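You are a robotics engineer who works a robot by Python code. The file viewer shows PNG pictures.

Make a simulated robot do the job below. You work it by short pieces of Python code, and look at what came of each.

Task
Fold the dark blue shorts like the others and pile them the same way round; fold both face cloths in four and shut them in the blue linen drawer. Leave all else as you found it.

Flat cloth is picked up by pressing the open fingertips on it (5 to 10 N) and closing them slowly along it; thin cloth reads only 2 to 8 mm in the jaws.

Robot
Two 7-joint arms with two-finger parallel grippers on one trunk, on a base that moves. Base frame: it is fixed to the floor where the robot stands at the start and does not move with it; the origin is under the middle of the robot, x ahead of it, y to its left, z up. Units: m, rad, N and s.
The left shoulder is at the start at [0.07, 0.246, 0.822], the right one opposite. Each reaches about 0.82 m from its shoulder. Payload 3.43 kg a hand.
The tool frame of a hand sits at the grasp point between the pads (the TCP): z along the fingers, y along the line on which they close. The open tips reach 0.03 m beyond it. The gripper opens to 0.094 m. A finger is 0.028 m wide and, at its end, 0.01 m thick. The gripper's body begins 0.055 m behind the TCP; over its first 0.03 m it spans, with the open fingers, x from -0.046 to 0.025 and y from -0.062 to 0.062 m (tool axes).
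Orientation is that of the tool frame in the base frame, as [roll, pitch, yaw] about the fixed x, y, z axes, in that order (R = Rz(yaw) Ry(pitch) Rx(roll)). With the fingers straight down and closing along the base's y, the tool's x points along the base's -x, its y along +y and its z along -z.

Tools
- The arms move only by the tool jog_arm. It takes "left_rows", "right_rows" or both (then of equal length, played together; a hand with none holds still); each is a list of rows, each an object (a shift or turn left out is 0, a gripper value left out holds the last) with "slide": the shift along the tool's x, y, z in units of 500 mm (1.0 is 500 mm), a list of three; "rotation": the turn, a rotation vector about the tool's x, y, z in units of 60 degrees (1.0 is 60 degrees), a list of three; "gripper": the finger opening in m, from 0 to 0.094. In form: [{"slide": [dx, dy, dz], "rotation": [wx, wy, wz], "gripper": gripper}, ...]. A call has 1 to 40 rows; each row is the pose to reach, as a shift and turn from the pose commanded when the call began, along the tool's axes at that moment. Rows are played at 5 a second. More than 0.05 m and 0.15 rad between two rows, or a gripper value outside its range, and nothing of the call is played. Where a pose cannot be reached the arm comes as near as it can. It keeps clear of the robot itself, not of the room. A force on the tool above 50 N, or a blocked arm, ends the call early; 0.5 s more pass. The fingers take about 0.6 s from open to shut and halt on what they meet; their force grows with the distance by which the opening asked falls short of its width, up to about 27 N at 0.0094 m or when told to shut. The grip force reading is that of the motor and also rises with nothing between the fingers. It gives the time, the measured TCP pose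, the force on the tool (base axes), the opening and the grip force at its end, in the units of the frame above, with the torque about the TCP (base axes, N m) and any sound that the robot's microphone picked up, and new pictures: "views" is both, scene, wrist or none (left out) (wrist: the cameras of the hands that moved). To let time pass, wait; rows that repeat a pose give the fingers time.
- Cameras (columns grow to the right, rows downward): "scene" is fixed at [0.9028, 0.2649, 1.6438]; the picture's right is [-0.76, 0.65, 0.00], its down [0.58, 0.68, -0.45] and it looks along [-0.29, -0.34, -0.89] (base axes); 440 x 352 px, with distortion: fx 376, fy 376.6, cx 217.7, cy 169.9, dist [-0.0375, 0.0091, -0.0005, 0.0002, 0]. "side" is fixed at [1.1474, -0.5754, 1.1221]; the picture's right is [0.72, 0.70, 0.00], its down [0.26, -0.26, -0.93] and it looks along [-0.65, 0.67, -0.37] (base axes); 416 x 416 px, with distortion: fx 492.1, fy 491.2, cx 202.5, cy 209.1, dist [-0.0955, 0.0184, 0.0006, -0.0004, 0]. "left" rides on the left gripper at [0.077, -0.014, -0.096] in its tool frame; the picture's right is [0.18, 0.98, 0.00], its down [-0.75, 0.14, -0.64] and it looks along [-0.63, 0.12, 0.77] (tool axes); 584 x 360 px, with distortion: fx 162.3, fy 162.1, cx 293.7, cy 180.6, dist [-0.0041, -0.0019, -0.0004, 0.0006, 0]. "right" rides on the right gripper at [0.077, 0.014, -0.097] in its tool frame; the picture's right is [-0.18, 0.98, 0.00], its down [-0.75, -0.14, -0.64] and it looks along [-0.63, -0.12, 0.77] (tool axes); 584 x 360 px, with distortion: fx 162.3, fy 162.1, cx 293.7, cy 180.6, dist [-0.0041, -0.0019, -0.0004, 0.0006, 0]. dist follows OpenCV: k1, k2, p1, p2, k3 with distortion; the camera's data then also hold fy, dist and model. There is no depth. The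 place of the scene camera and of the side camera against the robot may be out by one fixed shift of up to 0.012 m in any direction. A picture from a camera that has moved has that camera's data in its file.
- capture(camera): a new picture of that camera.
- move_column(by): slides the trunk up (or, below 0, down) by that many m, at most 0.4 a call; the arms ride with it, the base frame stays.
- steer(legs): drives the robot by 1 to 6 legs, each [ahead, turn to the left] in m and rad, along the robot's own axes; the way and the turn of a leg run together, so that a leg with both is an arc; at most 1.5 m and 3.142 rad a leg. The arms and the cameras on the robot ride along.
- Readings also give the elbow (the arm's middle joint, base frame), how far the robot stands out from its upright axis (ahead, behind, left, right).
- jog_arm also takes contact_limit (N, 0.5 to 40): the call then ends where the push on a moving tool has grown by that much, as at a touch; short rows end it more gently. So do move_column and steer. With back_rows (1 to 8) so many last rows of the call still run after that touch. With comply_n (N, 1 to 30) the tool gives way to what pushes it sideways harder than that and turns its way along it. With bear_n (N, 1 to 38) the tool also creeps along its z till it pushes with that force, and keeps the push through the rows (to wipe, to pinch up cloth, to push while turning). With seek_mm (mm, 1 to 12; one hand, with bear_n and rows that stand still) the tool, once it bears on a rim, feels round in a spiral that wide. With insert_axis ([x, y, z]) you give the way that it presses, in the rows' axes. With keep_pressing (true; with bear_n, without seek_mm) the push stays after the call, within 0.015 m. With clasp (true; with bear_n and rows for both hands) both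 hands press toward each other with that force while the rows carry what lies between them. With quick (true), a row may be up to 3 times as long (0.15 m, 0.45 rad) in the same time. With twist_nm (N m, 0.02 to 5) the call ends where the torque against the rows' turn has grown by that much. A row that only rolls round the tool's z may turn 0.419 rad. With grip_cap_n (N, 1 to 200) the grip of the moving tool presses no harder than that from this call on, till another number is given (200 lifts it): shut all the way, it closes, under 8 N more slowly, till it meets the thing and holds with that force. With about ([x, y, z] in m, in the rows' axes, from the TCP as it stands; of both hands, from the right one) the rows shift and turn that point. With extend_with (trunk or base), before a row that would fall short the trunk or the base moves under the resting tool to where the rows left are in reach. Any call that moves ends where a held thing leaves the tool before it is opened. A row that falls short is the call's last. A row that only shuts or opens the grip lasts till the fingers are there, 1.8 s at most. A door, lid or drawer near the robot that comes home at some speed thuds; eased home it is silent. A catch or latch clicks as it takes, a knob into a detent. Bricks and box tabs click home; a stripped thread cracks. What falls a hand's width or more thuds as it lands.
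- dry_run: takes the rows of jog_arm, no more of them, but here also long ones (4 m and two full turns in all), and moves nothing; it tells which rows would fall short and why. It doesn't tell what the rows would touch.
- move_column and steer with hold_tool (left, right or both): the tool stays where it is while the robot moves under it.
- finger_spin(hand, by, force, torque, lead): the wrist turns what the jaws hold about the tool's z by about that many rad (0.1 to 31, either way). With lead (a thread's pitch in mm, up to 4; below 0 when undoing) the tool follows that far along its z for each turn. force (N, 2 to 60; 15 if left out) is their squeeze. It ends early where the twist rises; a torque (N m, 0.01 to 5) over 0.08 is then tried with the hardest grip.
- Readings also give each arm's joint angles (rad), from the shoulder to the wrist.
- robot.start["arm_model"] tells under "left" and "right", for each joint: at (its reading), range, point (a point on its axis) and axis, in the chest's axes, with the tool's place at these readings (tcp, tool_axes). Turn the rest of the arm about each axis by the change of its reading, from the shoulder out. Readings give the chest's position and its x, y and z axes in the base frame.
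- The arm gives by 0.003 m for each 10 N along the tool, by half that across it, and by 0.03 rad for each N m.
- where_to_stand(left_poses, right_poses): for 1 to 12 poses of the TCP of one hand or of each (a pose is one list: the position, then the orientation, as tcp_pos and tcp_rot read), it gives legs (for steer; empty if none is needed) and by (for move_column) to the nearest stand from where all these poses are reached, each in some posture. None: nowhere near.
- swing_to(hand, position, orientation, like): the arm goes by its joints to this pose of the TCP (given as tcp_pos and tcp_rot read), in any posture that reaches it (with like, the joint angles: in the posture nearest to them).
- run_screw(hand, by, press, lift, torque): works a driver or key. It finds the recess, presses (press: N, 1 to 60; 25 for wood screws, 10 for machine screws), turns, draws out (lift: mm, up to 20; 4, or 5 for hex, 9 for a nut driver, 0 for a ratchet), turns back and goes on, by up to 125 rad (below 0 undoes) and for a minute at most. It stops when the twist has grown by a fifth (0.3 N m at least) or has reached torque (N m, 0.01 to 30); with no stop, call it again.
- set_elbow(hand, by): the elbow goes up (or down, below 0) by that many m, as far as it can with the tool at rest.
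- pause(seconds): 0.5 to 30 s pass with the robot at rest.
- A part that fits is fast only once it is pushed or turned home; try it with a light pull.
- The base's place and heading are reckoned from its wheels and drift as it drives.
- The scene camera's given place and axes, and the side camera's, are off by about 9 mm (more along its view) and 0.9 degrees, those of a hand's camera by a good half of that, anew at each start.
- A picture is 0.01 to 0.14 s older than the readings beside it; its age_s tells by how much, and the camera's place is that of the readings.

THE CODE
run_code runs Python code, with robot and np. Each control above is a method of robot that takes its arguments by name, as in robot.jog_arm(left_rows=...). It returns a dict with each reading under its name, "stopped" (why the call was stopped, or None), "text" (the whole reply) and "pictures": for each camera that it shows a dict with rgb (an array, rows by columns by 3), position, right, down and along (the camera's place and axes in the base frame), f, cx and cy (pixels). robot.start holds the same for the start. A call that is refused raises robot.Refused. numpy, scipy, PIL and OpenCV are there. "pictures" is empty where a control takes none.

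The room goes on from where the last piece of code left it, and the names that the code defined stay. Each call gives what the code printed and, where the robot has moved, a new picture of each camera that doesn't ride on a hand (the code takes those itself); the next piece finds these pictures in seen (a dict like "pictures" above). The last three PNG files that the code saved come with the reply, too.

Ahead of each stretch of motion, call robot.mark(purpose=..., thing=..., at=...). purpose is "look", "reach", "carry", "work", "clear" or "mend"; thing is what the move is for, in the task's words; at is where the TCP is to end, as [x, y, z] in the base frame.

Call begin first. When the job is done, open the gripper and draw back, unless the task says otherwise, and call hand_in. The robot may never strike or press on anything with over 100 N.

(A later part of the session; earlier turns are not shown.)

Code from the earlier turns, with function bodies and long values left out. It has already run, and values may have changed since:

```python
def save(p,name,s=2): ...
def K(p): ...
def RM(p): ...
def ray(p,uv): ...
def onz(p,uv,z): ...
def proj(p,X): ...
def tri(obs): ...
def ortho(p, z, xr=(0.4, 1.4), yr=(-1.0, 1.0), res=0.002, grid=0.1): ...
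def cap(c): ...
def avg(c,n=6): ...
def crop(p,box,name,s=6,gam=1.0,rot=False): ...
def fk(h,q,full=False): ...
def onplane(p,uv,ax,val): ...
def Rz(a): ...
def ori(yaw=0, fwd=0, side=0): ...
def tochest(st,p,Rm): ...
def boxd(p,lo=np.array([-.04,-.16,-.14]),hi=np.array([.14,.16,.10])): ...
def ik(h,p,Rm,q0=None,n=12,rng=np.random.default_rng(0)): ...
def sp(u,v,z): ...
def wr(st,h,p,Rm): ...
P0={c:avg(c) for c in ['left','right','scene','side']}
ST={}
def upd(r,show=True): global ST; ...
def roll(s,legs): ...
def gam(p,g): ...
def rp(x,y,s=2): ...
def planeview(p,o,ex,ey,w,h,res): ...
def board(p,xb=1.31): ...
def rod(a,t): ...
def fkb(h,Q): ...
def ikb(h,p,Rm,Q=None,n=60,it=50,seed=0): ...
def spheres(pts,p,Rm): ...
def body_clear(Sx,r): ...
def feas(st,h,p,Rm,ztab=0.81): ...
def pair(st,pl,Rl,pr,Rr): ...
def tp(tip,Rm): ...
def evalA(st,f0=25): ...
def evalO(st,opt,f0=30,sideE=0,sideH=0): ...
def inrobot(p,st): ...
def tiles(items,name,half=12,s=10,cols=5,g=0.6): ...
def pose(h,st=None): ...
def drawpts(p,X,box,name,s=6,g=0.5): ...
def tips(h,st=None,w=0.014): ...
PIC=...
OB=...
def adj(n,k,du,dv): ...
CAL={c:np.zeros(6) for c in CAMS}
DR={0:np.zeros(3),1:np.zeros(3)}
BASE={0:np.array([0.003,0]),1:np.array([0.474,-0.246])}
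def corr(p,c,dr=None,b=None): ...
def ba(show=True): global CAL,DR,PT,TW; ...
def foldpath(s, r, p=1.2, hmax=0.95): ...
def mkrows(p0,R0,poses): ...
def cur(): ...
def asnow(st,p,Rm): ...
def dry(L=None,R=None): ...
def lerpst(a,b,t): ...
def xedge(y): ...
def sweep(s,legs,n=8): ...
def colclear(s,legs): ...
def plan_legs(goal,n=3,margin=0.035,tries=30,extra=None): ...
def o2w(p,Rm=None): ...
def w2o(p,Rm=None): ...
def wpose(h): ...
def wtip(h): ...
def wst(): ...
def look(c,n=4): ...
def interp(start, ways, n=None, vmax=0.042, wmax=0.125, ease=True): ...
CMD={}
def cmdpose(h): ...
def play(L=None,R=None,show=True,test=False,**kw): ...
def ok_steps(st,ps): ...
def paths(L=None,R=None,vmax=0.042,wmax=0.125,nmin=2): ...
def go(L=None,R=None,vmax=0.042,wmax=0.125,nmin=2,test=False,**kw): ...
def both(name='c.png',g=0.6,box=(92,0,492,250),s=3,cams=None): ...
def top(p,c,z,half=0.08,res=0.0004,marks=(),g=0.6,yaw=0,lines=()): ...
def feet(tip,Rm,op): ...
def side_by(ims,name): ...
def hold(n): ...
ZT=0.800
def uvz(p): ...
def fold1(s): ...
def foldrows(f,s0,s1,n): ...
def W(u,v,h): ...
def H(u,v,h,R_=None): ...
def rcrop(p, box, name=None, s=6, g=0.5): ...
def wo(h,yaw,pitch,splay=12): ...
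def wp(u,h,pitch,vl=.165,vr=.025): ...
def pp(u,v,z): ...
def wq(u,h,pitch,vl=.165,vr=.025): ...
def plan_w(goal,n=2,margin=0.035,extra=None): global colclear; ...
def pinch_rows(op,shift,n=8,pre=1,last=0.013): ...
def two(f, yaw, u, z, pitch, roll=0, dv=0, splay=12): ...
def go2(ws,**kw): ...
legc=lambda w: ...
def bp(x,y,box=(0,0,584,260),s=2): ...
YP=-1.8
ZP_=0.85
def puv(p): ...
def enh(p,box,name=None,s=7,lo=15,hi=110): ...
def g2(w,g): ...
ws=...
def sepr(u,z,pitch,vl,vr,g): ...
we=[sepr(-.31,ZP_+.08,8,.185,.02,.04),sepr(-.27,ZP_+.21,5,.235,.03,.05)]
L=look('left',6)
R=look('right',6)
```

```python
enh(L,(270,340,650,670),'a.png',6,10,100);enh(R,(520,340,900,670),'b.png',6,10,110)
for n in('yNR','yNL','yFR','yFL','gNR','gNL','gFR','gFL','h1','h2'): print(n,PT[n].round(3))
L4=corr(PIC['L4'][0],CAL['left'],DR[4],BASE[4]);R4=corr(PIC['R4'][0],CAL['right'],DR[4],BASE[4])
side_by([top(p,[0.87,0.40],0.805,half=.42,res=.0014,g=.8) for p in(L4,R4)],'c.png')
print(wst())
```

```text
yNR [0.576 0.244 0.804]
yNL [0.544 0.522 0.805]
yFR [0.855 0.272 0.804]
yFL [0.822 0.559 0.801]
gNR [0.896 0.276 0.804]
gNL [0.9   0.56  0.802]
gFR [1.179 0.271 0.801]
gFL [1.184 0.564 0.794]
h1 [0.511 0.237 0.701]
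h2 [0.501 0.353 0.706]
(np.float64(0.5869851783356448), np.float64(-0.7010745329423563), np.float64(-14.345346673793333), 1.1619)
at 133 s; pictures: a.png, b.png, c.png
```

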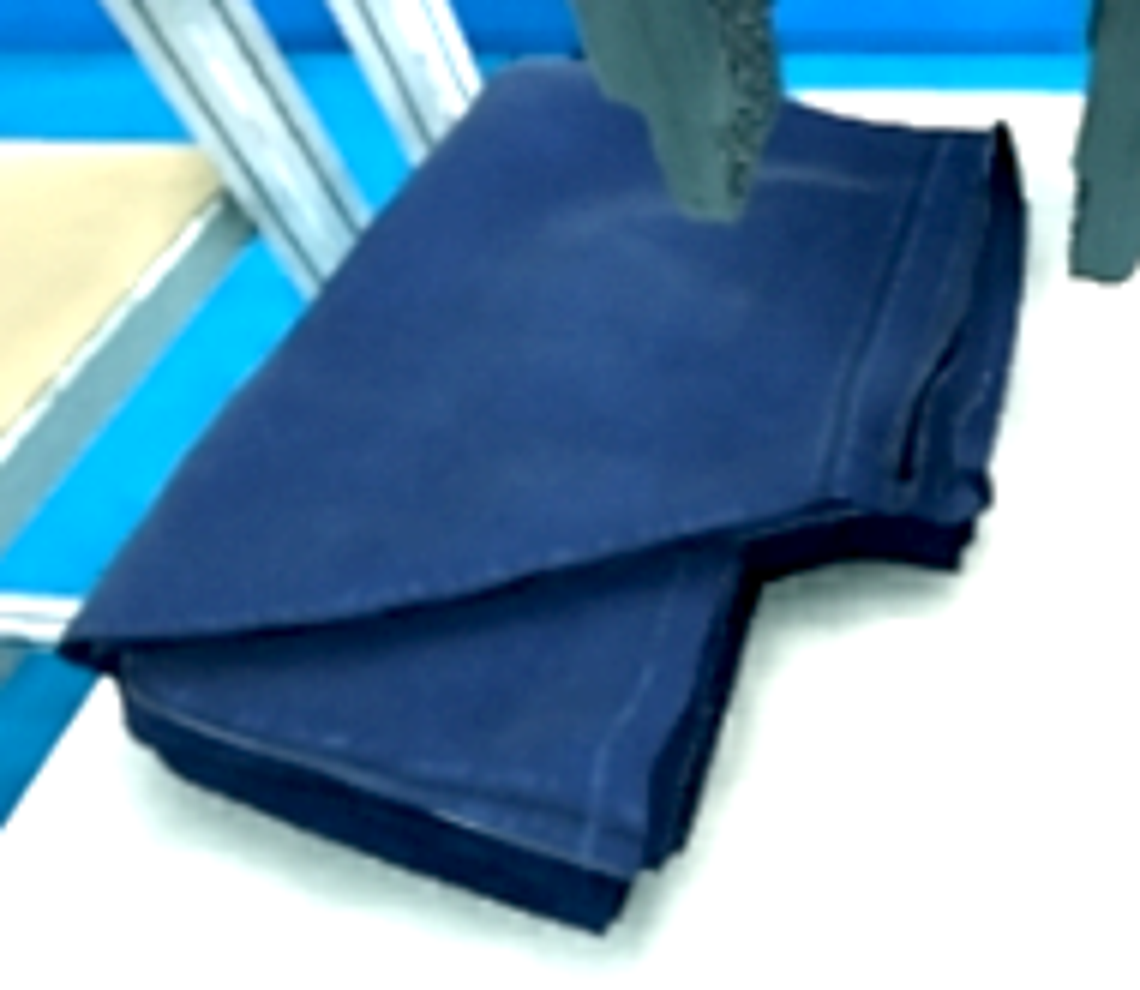

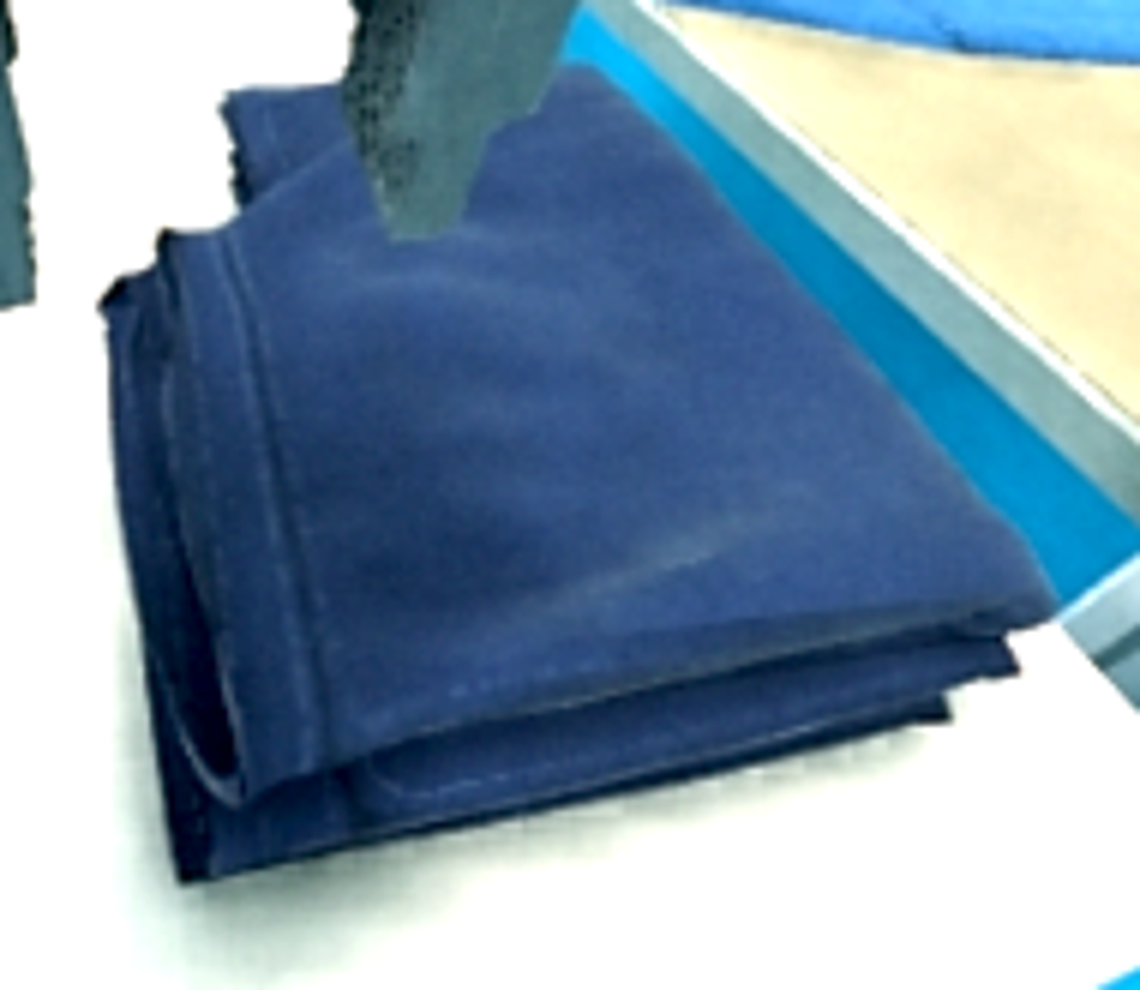

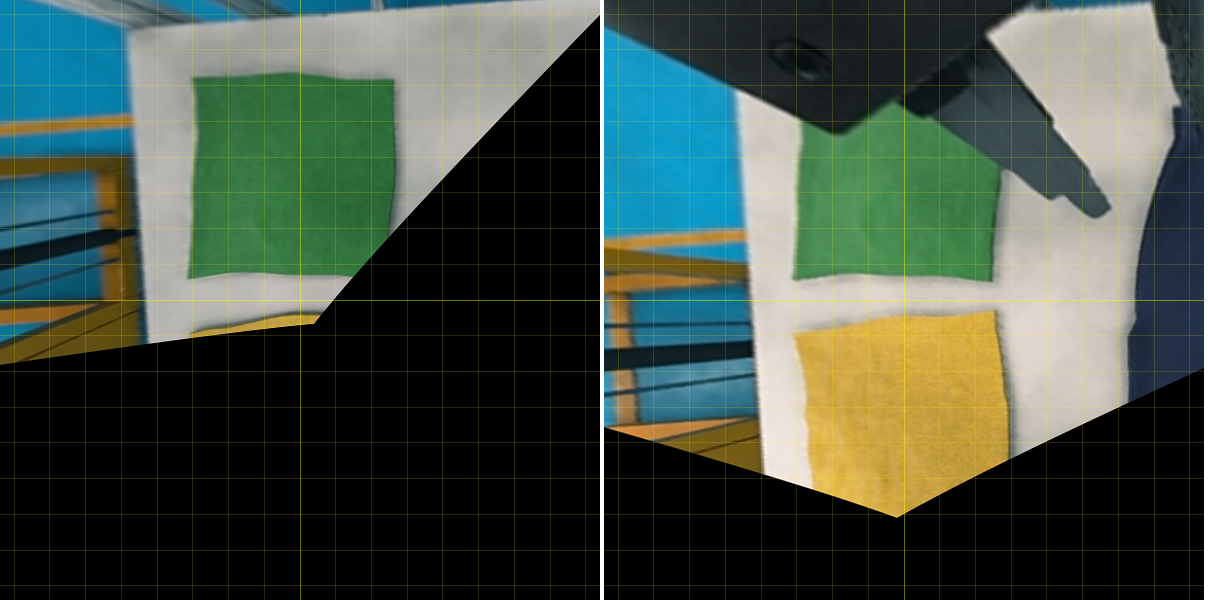

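```python
def sq(c): 
    c=np.array(c,float);ctr=c.mean(0);d=(c[2]+c[3]-c[0]-c[1]);e=(c[1]+c[3]-c[0]-c[2]);return np.r_[ctr[:2],0],np.degrees((np.arctan2(d[1],d[0])+np.arctan2(-e[0],e[1]))/2)
GC,GY=sq([[.896,.276],[.899,.556],[1.176,.270],[1.180,.552]]);YC,YY=sq([[.576,.244],[.544,.522],[.855,.272],[.822,.555]]);print(GC,GY,YC,YY)
def fr(c,yaw): return lambda u,v,z:c+Rz(yaw)@[u,v,0]+[0,0,z]
gp=fr(GC,GY);yp=fr(YC,YY)
def cp(f,yaw,u,z,pitch,sl,sr,v=.122):
    Rl=wo('left',yaw,pitch,sl);Rr=wo('right',yaw,pitch,sr);return tp(f(u,v,z),Rl),Rl,tp(f(u,-v,z),Rr),Rr
steps=[(.125,.86,0),(.125,.803,0),(.06,.88,10),(0,.91,18),(-.1,.82,30),(-.15,.82,12)]
for st in[(0.565,0.09,8,1.04),(0.555,0.09,10,1.04),(0.55,0.09,12,1.04),(0.55,0.09,8,1.04),(0.55,0.09,8,1.10),(0.51,0.22,8,1.04)]:
    print(st,'col',colclear([st[0],st[1],np.radians(st[2])],[[0,0]]).min().round(3),[[pair(st,*cp(gp,GY,*a,sl,sr)) for a in steps] for sl,sr in((0,25),(-12,28))])
for st in[(0.26,0.22,12,1.04),(0.24,0.22,12,1.04),(0.24,0.25,12,1.04),(0.22,0.28,10,1.04)]:
    print(st,[pair(st,*cp(yp,YY,*a,5,15)) for a in steps])
Lq=corr(PIC['L4'][0],CAL['left'],DR[4],BASE[4]);L0=corr(P0['left'],CAL['left'])
print('orange machine floor points',onz(L0,[[470,130],[567,8],[570,64],[466,176]],0.0).round(2),onz(Lq,[rp(290,400),rp(90,460),rp(0,430)],0.05).round(2))
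```

```text
[1.03775 0.4135  0.     ] -0.8674092947810077 [0.69925 0.39825 0.     ] 6.429467196551543
(0.565, 0.09, 8, 1.04) col 0.011 [[0.049, 0.048, 0.071, 0.074, 0.063, 0.066], [0.054, 0.053, 0.075, 0.078, 0.068, 0.07]]
(0.555, 0.09, 10, 1.04) col 0.04 [[0.054, 0.053, 0.076, 0.079, 0.07, 0.072], [0.059, 0.058, 0.08, 0.083, 0.073, 0.077]]
(0.55, 0.09, 12, 1.04) col 0.041 [['L', 'L', 0.081, 0.084, 0.073, 0.077], [0.066, 0.065, 0.085, 0.088, 0.078, 0.082]]
(0.55, 0.09, 8, 1.04) col 0.026 [[0.042, 0.041, 0.069, 0.074, 0.064, 0.066], [0.048, 0.047, 0.073, 0.078, 0.072, 0.072]]
(0.55, 0.09, 8, 1.1) col 0.026 [[0.041, 0.034, 0.069, 0.075, 0.064, 0.069], [0.046, 0.04, 0.073, 0.079, 0.069, 0.072]]
(0.51, 0.22, 8, 1.04) col 0.057 [[0.071, 0.073, 0.108, 0.116, 0.121, 0.103], [0.069, 0.07, 0.111, 0.12, 0.125, 0.11]]
(0.26, 0.22, 12, 1.04) [0.103, 0.103, 0.117, 0.123, 'LR', 'LR']
(0.24, 0.22, 12, 1.04) [0.098, 0.099, 0.117, 0.126, 'LR', 'L']
(0.24, 0.25, 12, 1.04) [0.107, 0.107, 0.127, 0.134, 'LR', 'LR']
(0.22, 0.28, 10, 1.04) [0.101, 0.102, 0.128, 0.139, 'LR', 'LR']
orange machine floor points [[0.68 1.46 0.  ]
 [0.05 1.41 0.  ]
 [0.23 1.7  0.  ]
 [1.04 1.78 0.  ]] [[1.   1.65 0.05]
 [0.45 1.68 0.05]
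 [0.21 2.03 0.05]]
at 133 s; pictures: none, as the robot has not moved
```

```python
COL=np.array([[-.06,y] for y in(-.12,-.06,0,.06,.12)]+[[-.2,.12],[-.2,-.12]])
for st in[(0.52,0.22,5,1.10),(0.52,0.23,4,1.10)]:
    print(st,colclear([st[0],st[1],np.radians(st[2])],[[0,0]]).min().round(3),[pair(st,*cp(gp,GY,*a,0,22)) for a in steps])
for st in[(0.24,0.22,10,1.10),(0.22,0.22,10,1.10),(0.22,0.22,10,1.14)]:
    print(st,[pair(st,*cp(yp,YY,*a,5,15)) for a in steps[:4]+[(-.1,.82,20),(-.15,.82,5)]])
l3=plan_w((0.40,0.205,12),3,margin=0.045,extra=legc);l4=plan_w((0.40,0.205,12),4,margin=0.045,extra=legc)
```

```text
(0.52, 0.22, 5, 1.1) 0.039 [0.069, 0.065, 0.098, 0.108, 0.108, 0.109]
(0.52, 0.23, 4, 1.1) 0.038 [0.068, 0.064, 0.098, 0.109, 0.11, 0.111]
(0.24, 0.22, 10, 1.1) [0.092, 0.088, 0.112, 0.121, 'L', 0.111]
(0.22, 0.22, 10, 1.1) [0.086, 0.082, 0.11, 0.121, 0.124, 0.123]
(0.22, 0.22, 10, 1.14) [0.084, 0.079, 0.11, 0.121, 0.123, 0.123]
[[-0.3576, -1.3822], [-0.703, 0.3705], [0.1182, 1.4715]] cost 1.716 clear 0.045
[[-0.2722, -1.251], [-0.6204, 0.0958], [-0.1453, 0.7995], [0.1305, 0.8156]] cost 1.642 clear 0.045
at 133 s; pictures: none, as the robot has not moved
```

```python
robot.mark(purpose='reach',thing='green face cloth',at=[1.16,0.53,0.83])
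upd(robot.steer(legs=l3));CMD.clear()
L=look('left');R=look('right');both('a.png',box=(0,0,584,360),s=2,g=.8)
print(wst())
side_by([top(p,[0.85,0.35],0.804,half=.42,res=.0014,g=.8,marks=[PT[n] for n in('yNR','yNL','yFR','yFL','gNR','gNL','gFR','gFL')]) for p in(L,R)],'b.png')
```

```text
t 144.3 stopped: None base [0.3874, 0.2084, 0.224] chest z 1.1619
  left [0.7924, 0.405, 1.0885] [3.053, 0.209, 1.995] F [-1.1, 0.5, 0.0] op 0.0502 g 0.1 elb [0.535, 0.682, 1.3]
  right [0.8857, 0.2086, 1.0892] [-3.053, 0.208, -1.107] F [1.6, 0.0, -1.0] op 0.0504 g 0.1 elb [0.778, -0.1319, 1.167]
  >> cut short: leg 1
(np.float64(0.37594965660372953), np.float64(0.20245522227732585), np.float64(11.781528784172206), 1.1619)
at 144 s; pictures: scene, side, a.png, b.png
```

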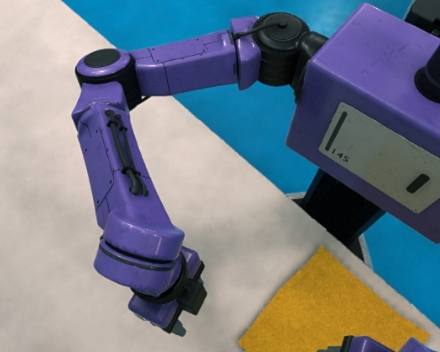

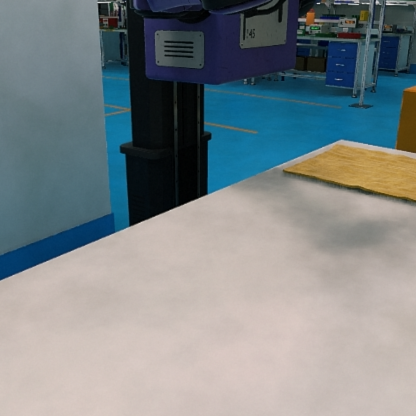

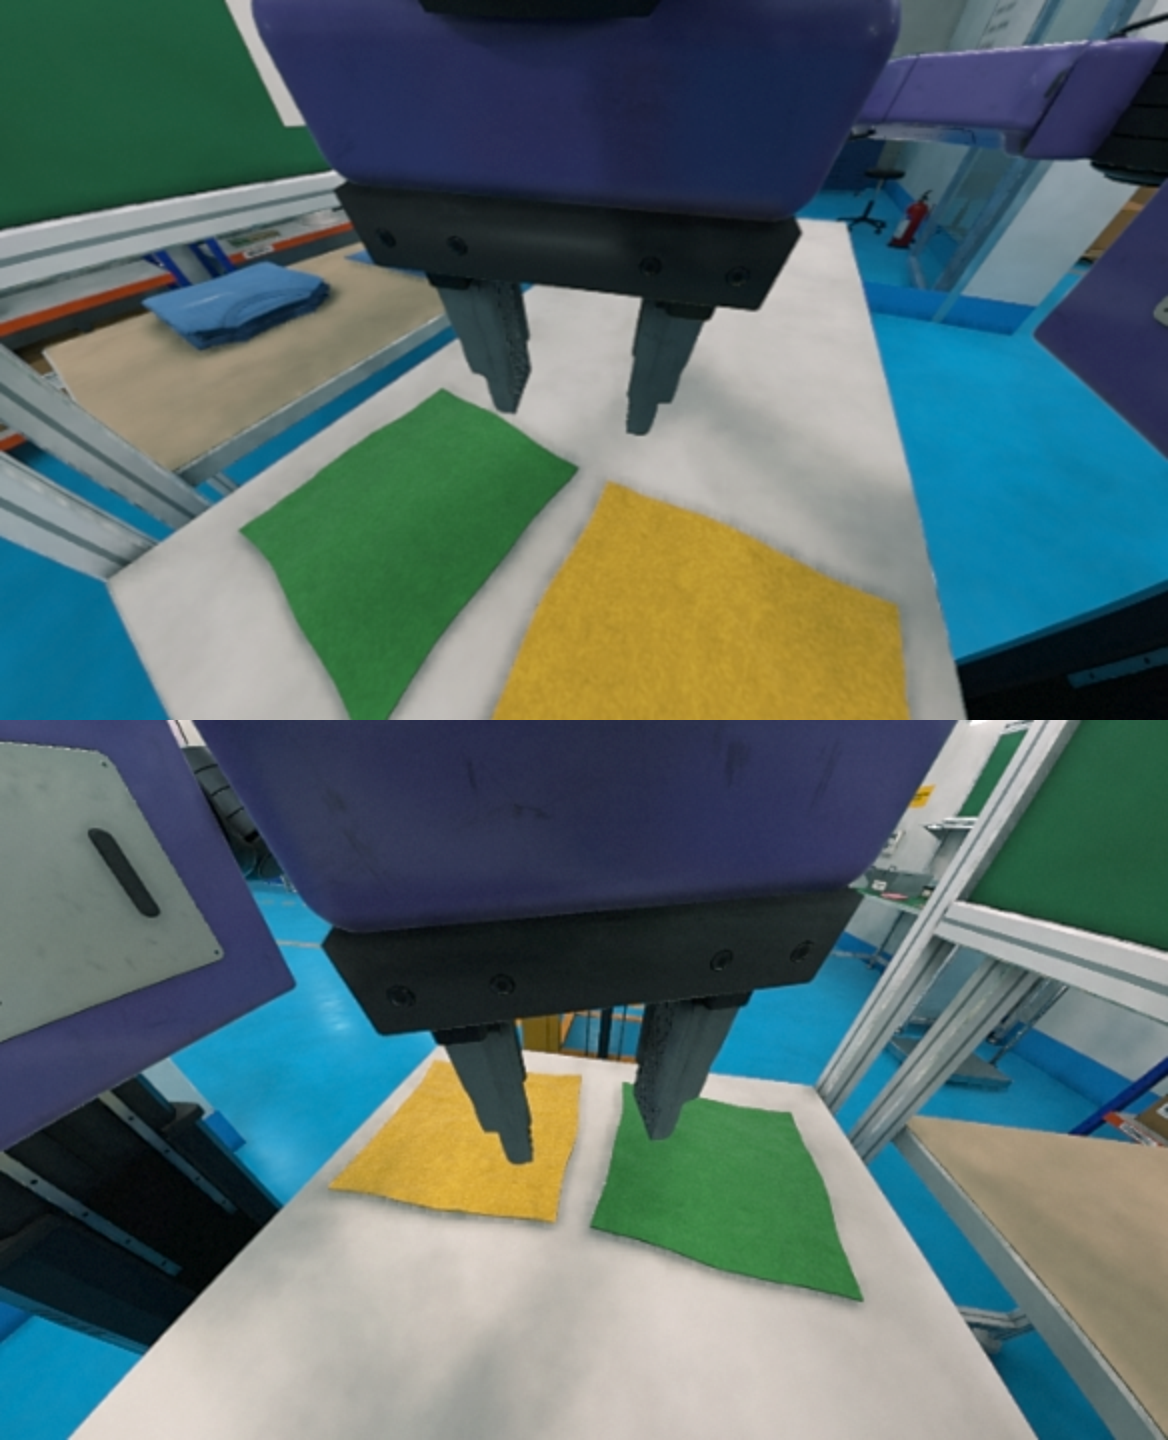

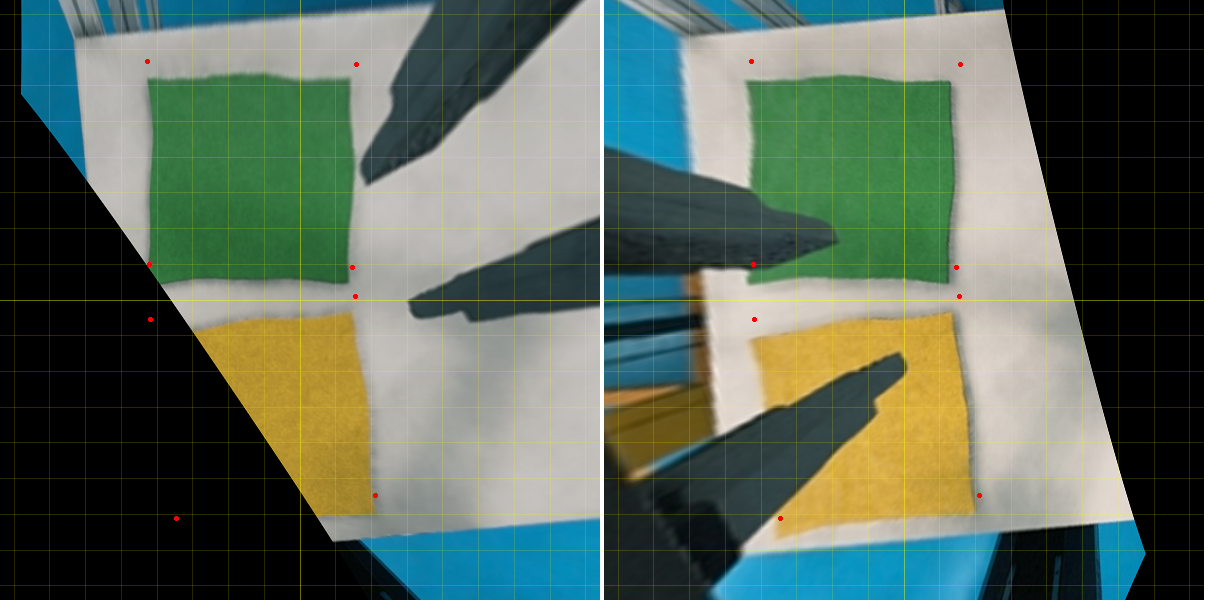

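```python
print(ST['text'])
PIC['L6']=(avg('left'),'left',6);PIC['R6']=(avg('right'),'right',6);BASE[6]=np.array(ST['robot x, y, heading'][:2])
for n,uv in dict(gFR=rp(443,388),gFL=rp(239,530),gNR=rp(579,468),yFR=rp(608,481),yNR=rp(900,605)).items(): OB[n]['L6']=uv
for n,uv in dict(gNR=rp(590,1227-720),gFR=rp(863,1301-720),gFL=rp(791,1113-720),gNL=rp(623,1082-720),yFR=rp(557,1222-720),yFL=rp(582,1076-720),yNR=rp(328,1187-720)).items(): OB[n]['R6']=uv
ba(False);DRIFT=(DR[6].copy(),BASE[6].copy());print(DR[6],wst())
for n in('yNR','yNL','yFR','yFL','gNR','gNL','gFR','gFL','h1','h2'): print(n,PT[n].round(3))
L=look('left');R=look('right')
side_by([top(p,[0.85,0.35],0.804,half=.42,res=.0014,g=.8,marks=[PT[n] for n in('yNR','yNL','yFR','yFL','gNR','gNL','gFR','gFL')]) for p in(L,R)],'b.png')
l2=plan_w((0.52,0.222,5),2,margin=0.035)
```

```text
time: 144.3
left_tcp_pos: [0.7924, 0.405, 1.0885]
left_tcp_rot: [3.053, 0.209, 1.995]
left_wrist_force: [-1.1, 0.5, 0.0]
left_torque: [-0.06, -0.16, 0.02]
left_opening: 0.0502
left_grasp_force: 0.1
left_joint angles: [2.279, 0.77, 1.15, 2.042, -0.709, -1.452, 0.199]
left_elbow: [0.535, 0.682, 1.3]
right_tcp_pos: [0.8857, 0.2086, 1.0892]
right_tcp_rot: [-3.053, 0.208, -1.107]
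right_wrist_force: [1.6, 0.0, -1.0]
right_torque: [0.02, 0.23, 0.05]
right_opening: 0.0504
right_grasp_force: 0.1
right_joint angles: [1.552, 0.731, 1.911, 1.806, -0.74, -2.066, -0.003]
right_elbow: [0.778, -0.1319, 1.167]
trunk travel left (down, up): [-0.742, 0.098]
robot x, y, heading: [0.3874, 0.2084, 0.224]
stands out: [0.54, 0.27, 0.5, 0.49]
chest position: [0.3873, 0.2075, 1.1619]
chest axes: [[0.9746, 0.2241, 0.0], [-0.2241, 0.9746, 0.0005], [0.0001, -0.0005, 1.0]]
cut short: leg 1
[ 0.00861322 -0.00784702 -0.03563489] (np.float64(0.39601321690277297), np.float64(0.20055298066901953), np.float64(10.792525625295413), 1.1619)
yNR [0.575 0.244 0.806]
yNL [0.543 0.522 0.806]
yFR [0.854 0.272 0.806]
yFL [0.821 0.56  0.801]
gNR [0.895 0.275 0.807]
gNL [0.899 0.561 0.802]
gFR [1.176 0.269 0.806]
gFL [1.179 0.548 0.809]
h1 [0.51  0.237 0.703]
h2 [0.5   0.353 0.708]
[[0.0679, 0.0124], [0.058, -0.1135]] cost 0.135 clear 0.039
at 144 s; pictures: b.png
```

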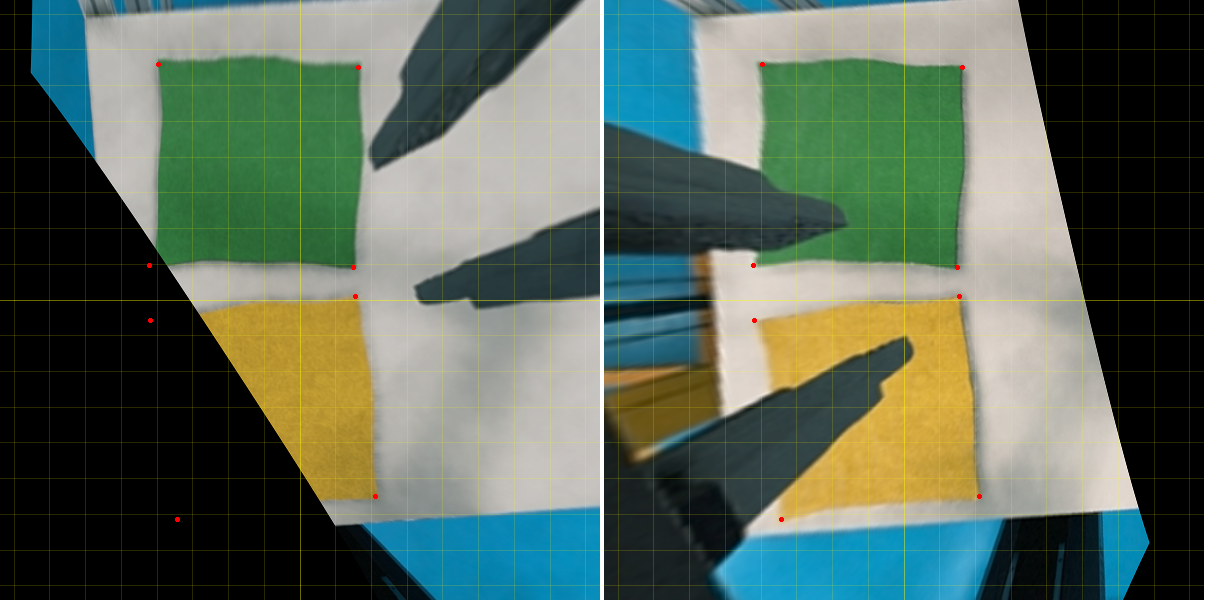

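```python
GC,GY=sq([[.895,.275],[.899,.554],[1.176,.269],[1.179,.549]]);gp=fr(GC,GY);print(GC,GY)
upd(robot.steer(legs=l2));upd(robot.move_column(by=-0.06),False);CMD.clear();print(wst())
OP=0.042;UG=.1405+.006-OP/2
def cpair(f,yaw,u,z,pitch,sl,sr,g=None,vl=.12,vr=-.118,du=0):
    Rl=wo('left',yaw,pitch,sl);Rr=wo('right',yaw,pitch,sr);return [(tp(f(u+du,vl,z),Rl),Rl,g),(tp(f(u-du,vr,z),Rr),Rr,g)]
ws=[cpair(gp,GY,UG,ZT+.055,0,0,20,OP)]
go2(ws+[cpair(gp,GY,UG,ZT+.002,0,0,20,OP)],test=True)
```

```text
[1.03725 0.41175 0.     ] -0.920371835278599
t 146.6 stopped: None base [0.5083, 0.2348, 0.126] chest z 1.1618
  left [0.9318, 0.3886, 1.0896] [3.051, 0.211, 1.892] F [-0.6, 0.4, -0.2] op 0.0502 g 0.1 elb [0.706, 0.689, 1.3]
  right [1.0038, 0.1843, 1.0906] [-3.051, 0.206, -1.208] F [0.8, 0.5, -0.2] op 0.0504 g 0.1 elb [0.865, -0.144, 1.168]
(np.float64(0.5174772154050633), np.float64(0.22263956184030084), np.float64(5.177539233013346), 1.1013)
12 rows
every row is in reach
at 148 s; pictures: scene, side
```

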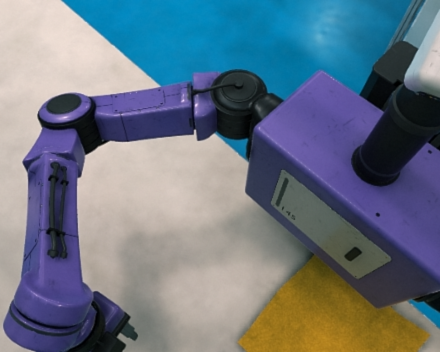

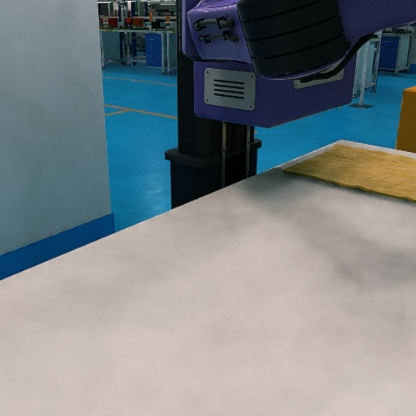

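```python
ws=[cpair(gp,GY,.06,ZT+.11,3,4,18,OP,vl=.095,vr=-.125),cpair(gp,GY,UG,ZT+.04,0,0,20,OP)]
go2(ws)
L=look('left');R=look('right');both('a.png',box=(92,0,492,230),s=3,g=.8)
tl=gp(UG,.12,ZT);tr=gp(UG,-.118,ZT)
side_by([top(L,tl,0.806,lines=feet(tl,wo('left',GY,0,0),OP),yaw=GY,res=.0003,g=.8),top(R,tr,0.806,lines=feet(tr,wo('right',GY,0,20),OP),yaw=GY,res=.0003,g=.8)],'b.png')
```

```text
t 150.8 stopped: None base [0.508, 0.2348, 0.126] chest z 1.1019
  left [1.1439, 0.5647, 0.8695] [3.14, 0.0, 1.586] F [0.1, -0.8, 0.0] op 0.0412 g 0.1 elb [0.815, 0.604, 1.118]
  right [1.1477, 0.3159, 0.8679] [-3.138, 0.347, -1.548] F [1.2, -0.1, -1.1] op 0.0422 g 0.1 elb [0.894, 0.032, 1.044]
  >> left joints allow a turn about the tool's z of: [2.269, -4.189] | right joints allow a turn about the tool's z of: [3.491, -2.618]
at 151 s; pictures: scene, side, a.png, b.png
```

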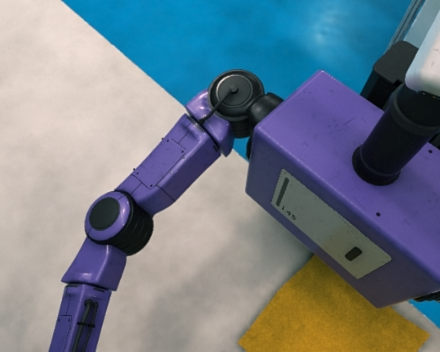

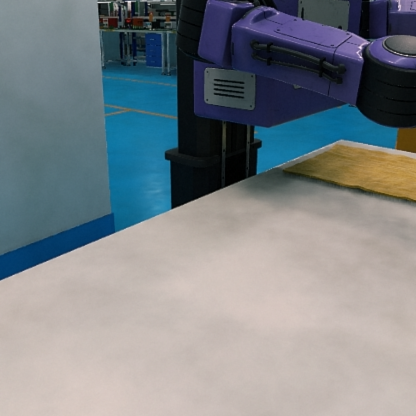

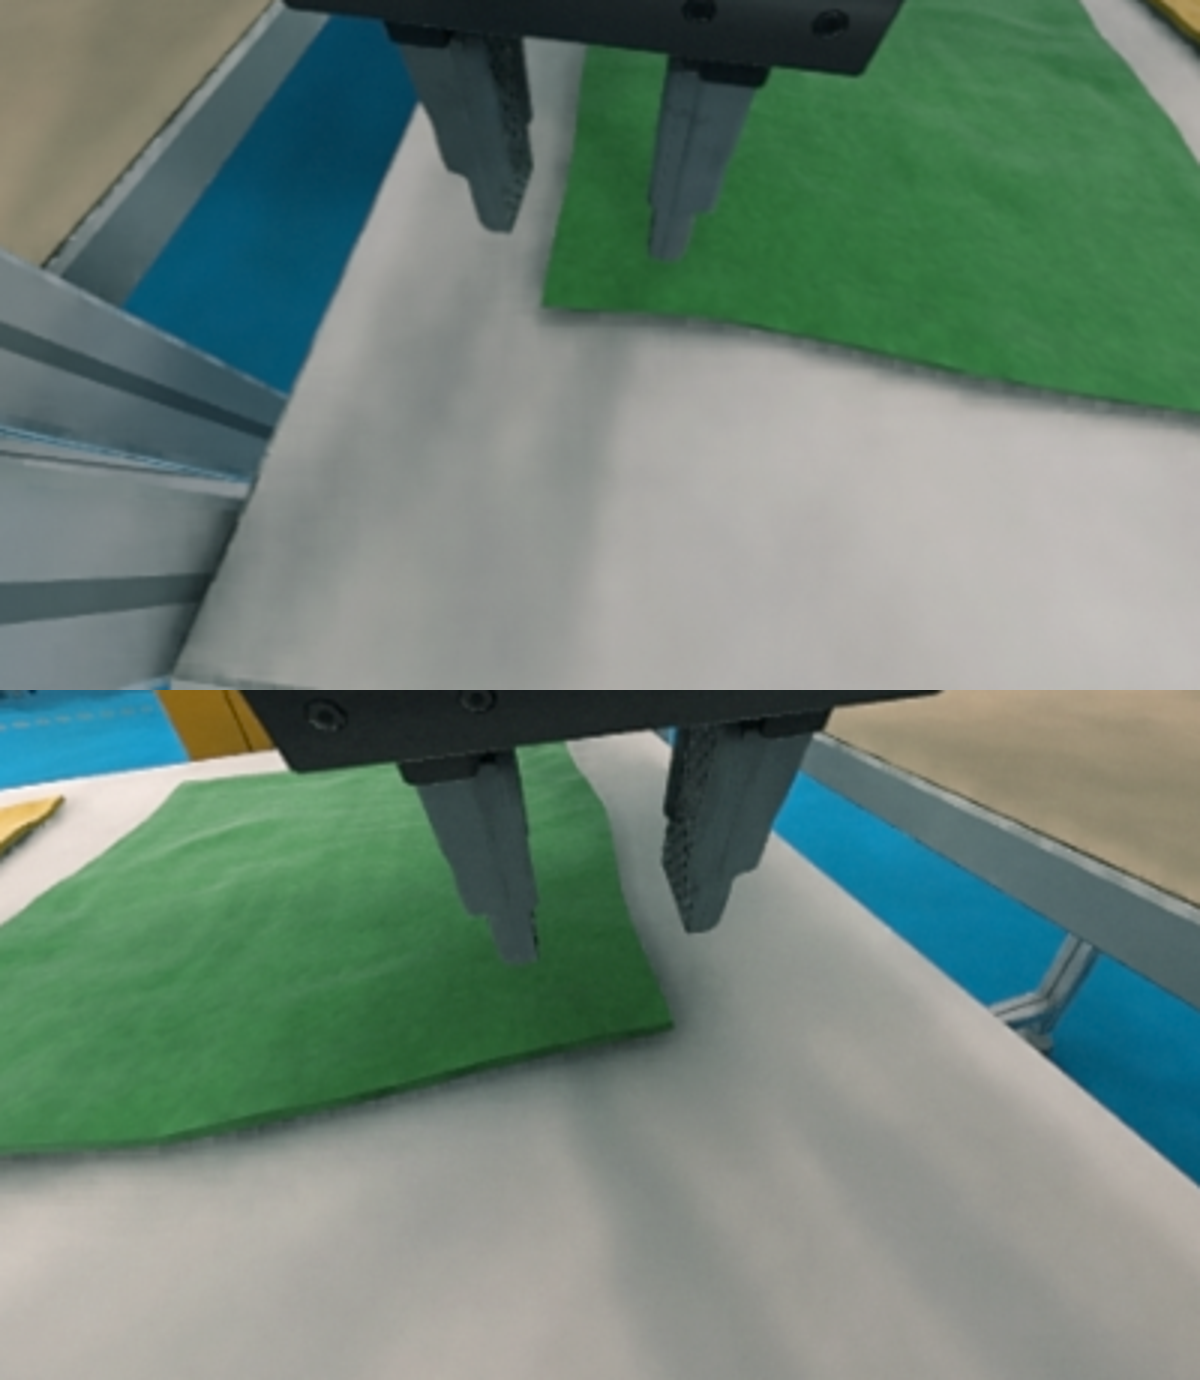

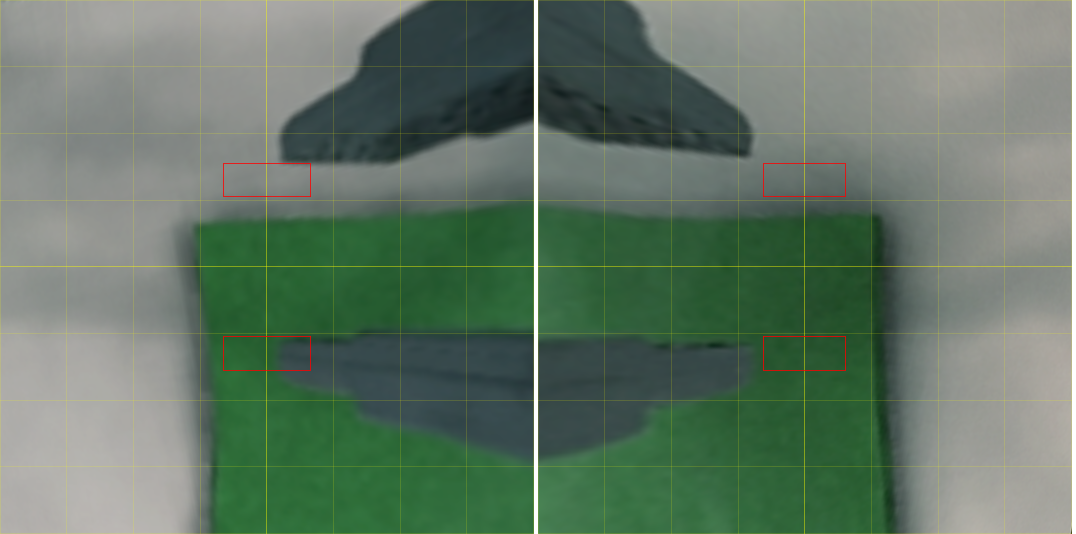

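```python
def pinch2(f,yaw,u,sl,sr,vl,vr,op,du=0,shift=.012,pitch=0,z0=.007):
    Rl=wo('left',yaw,pitch,sl);Rr=wo('right',yaw,pitch,sr)
    gl=f(u+du,vl,ZT+.013*abs(np.sin(np.radians(sl))))-Rl[:,2]*z0;gr=f(u-du,vr,ZT+.013*abs(np.sin(np.radians(sr))))-Rr[:,2]*z0
    go([(tp(gl,Rl),Rl,op)],[(tp(gr,Rr),Rr,op)],vmax=0.012,contact_limit=6,show=False)
    r=upd(robot.jog_arm(left_rows=pinch_rows(op,-shift,n=6,pre=5),right_rows=pinch_rows(op,shift,n=6,pre=5),bear_n=7));CMD.clear();return r
robot.mark(purpose='work',thing='green face cloth',at=[float(v) for v in w2o(gp(-.11,.12,ZT+.045))])
pinch2(gp,GY,UG-.001,0,20,.12,-.12,OP,du=-.001)
def guv(p): return (np.array(p)-GC)@Rz(GY)
print(guv(wtip('left')),guv(wtip('right')))
L=look('left');R=look('right');both('a.png',box=(142,40,442,210),s=4,g=.8)
```

```text
t 156.2 stopped: None base [0.508, 0.2348, 0.126] chest z 1.102
  left [1.1297, 0.5637, 0.8339] [3.136, 0.002, 1.588] F [1.8, 0.7, 6.7] op 0.0046 g 27.3 elb [0.81, 0.617, 1.11]
  right [1.136, 0.3142, 0.8359] [-3.136, 0.351, -1.55] F [3.3, -0.2, 7.2] op 0.0086 g 17.0 elb [0.892, 0.022, 1.03]
  >> left joints allow a turn about the tool's z of: [2.269, -4.189] | right joints allow a turn about the tool's z of: [3.491, -2.618]
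[0.11151711 0.11917481 0.80390053] [ 0.11292066 -0.12002516  0.80772956]
at 156 s; pictures: scene, side, a.png
```

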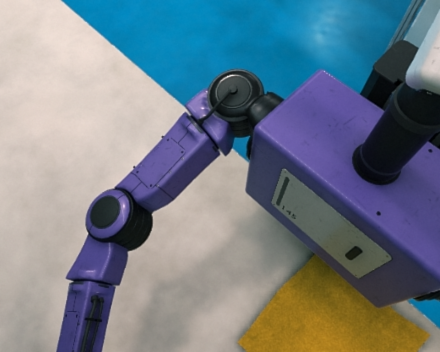

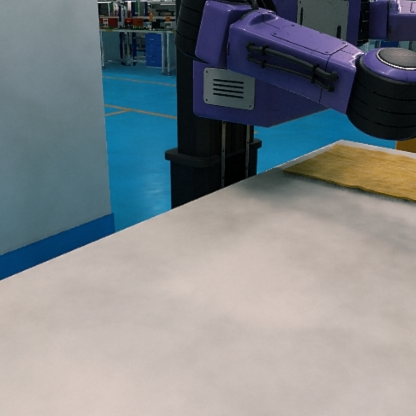

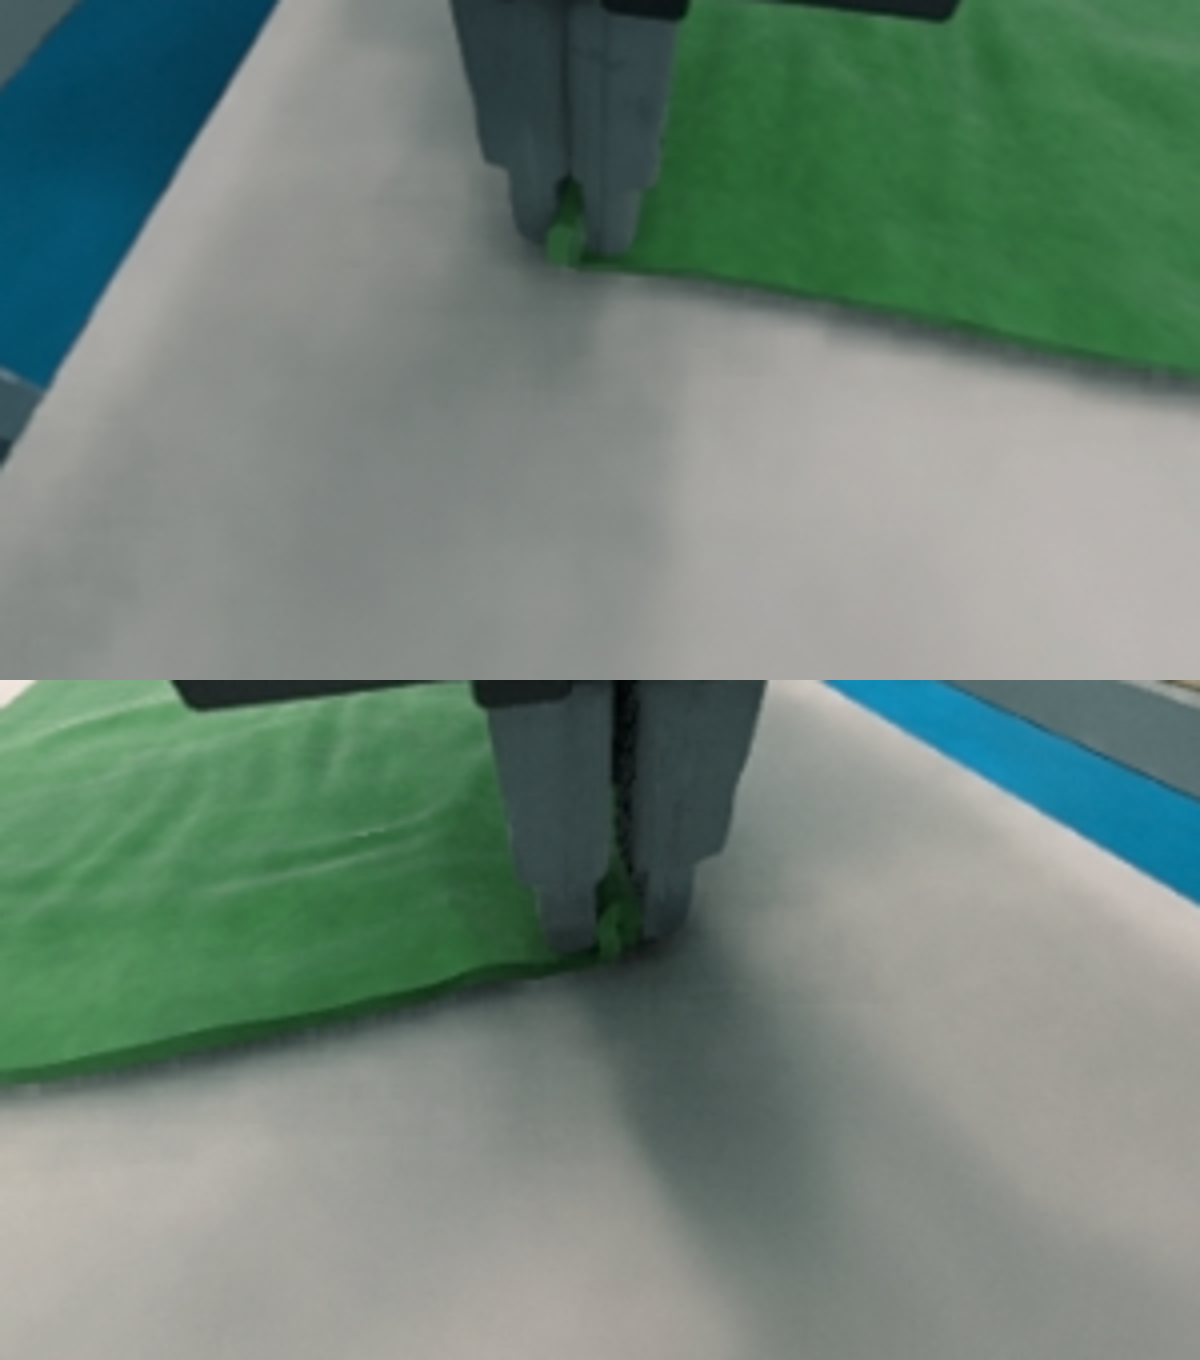

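```python
def fold_a(f,yaw,sl,sr,vl,vr,pend=35):
    return [cpair(f,yaw,u,ZT+h,pt*pend,sl,sr,None,vl,vr) for u,h,pt in[(.095,.032,.08),(.05,.078,.3),(0,.104,.55),(-.045,.086,.75),(-.085,.05,.95),(-.104,.026,1)]]
ws=fold_a(gp,GY,3,16,.119,-.12)
go2(ws,test=True)
go2(ws,vmax=0.016,wmax=0.06)
L=look('left');R=look('right');both('a.png',box=(92,0,492,230),s=3,g=.8)
tl=gp(-.12,.12,ZT);tr=gp(-.12,-.12,ZT)
side_by([top(L,tl,0.806,yaw=GY,res=.0003,g=.8),top(R,tr,0.806,yaw=GY,res=.0003,g=.8)],'b.png')
```

```text
9 rows
every row is in reach
t 161.1 stopped: None base [0.508, 0.2348, 0.126] chest z 1.102
  left [0.8972, 0.56, 0.8474] [2.536, 0.042, 1.566] F [-0.8, 0.2, -0.1] op 0.0044 g 26.8 elb [0.543, 0.778, 1.092]
  right [0.9031, 0.3117, 0.8458] [-2.517, 0.229, -1.389] F [2.7, 0.2, -2.3] op 0.008 g 14.9 elb [0.885, -0.066, 1.03]
  >> left joints allow a turn about the tool's z of: [2.618, -3.142] | right joints allow a turn about the tool's z of: [3.316, -4.363]
at 161 s; pictures: scene, side, a.png, b.png
```

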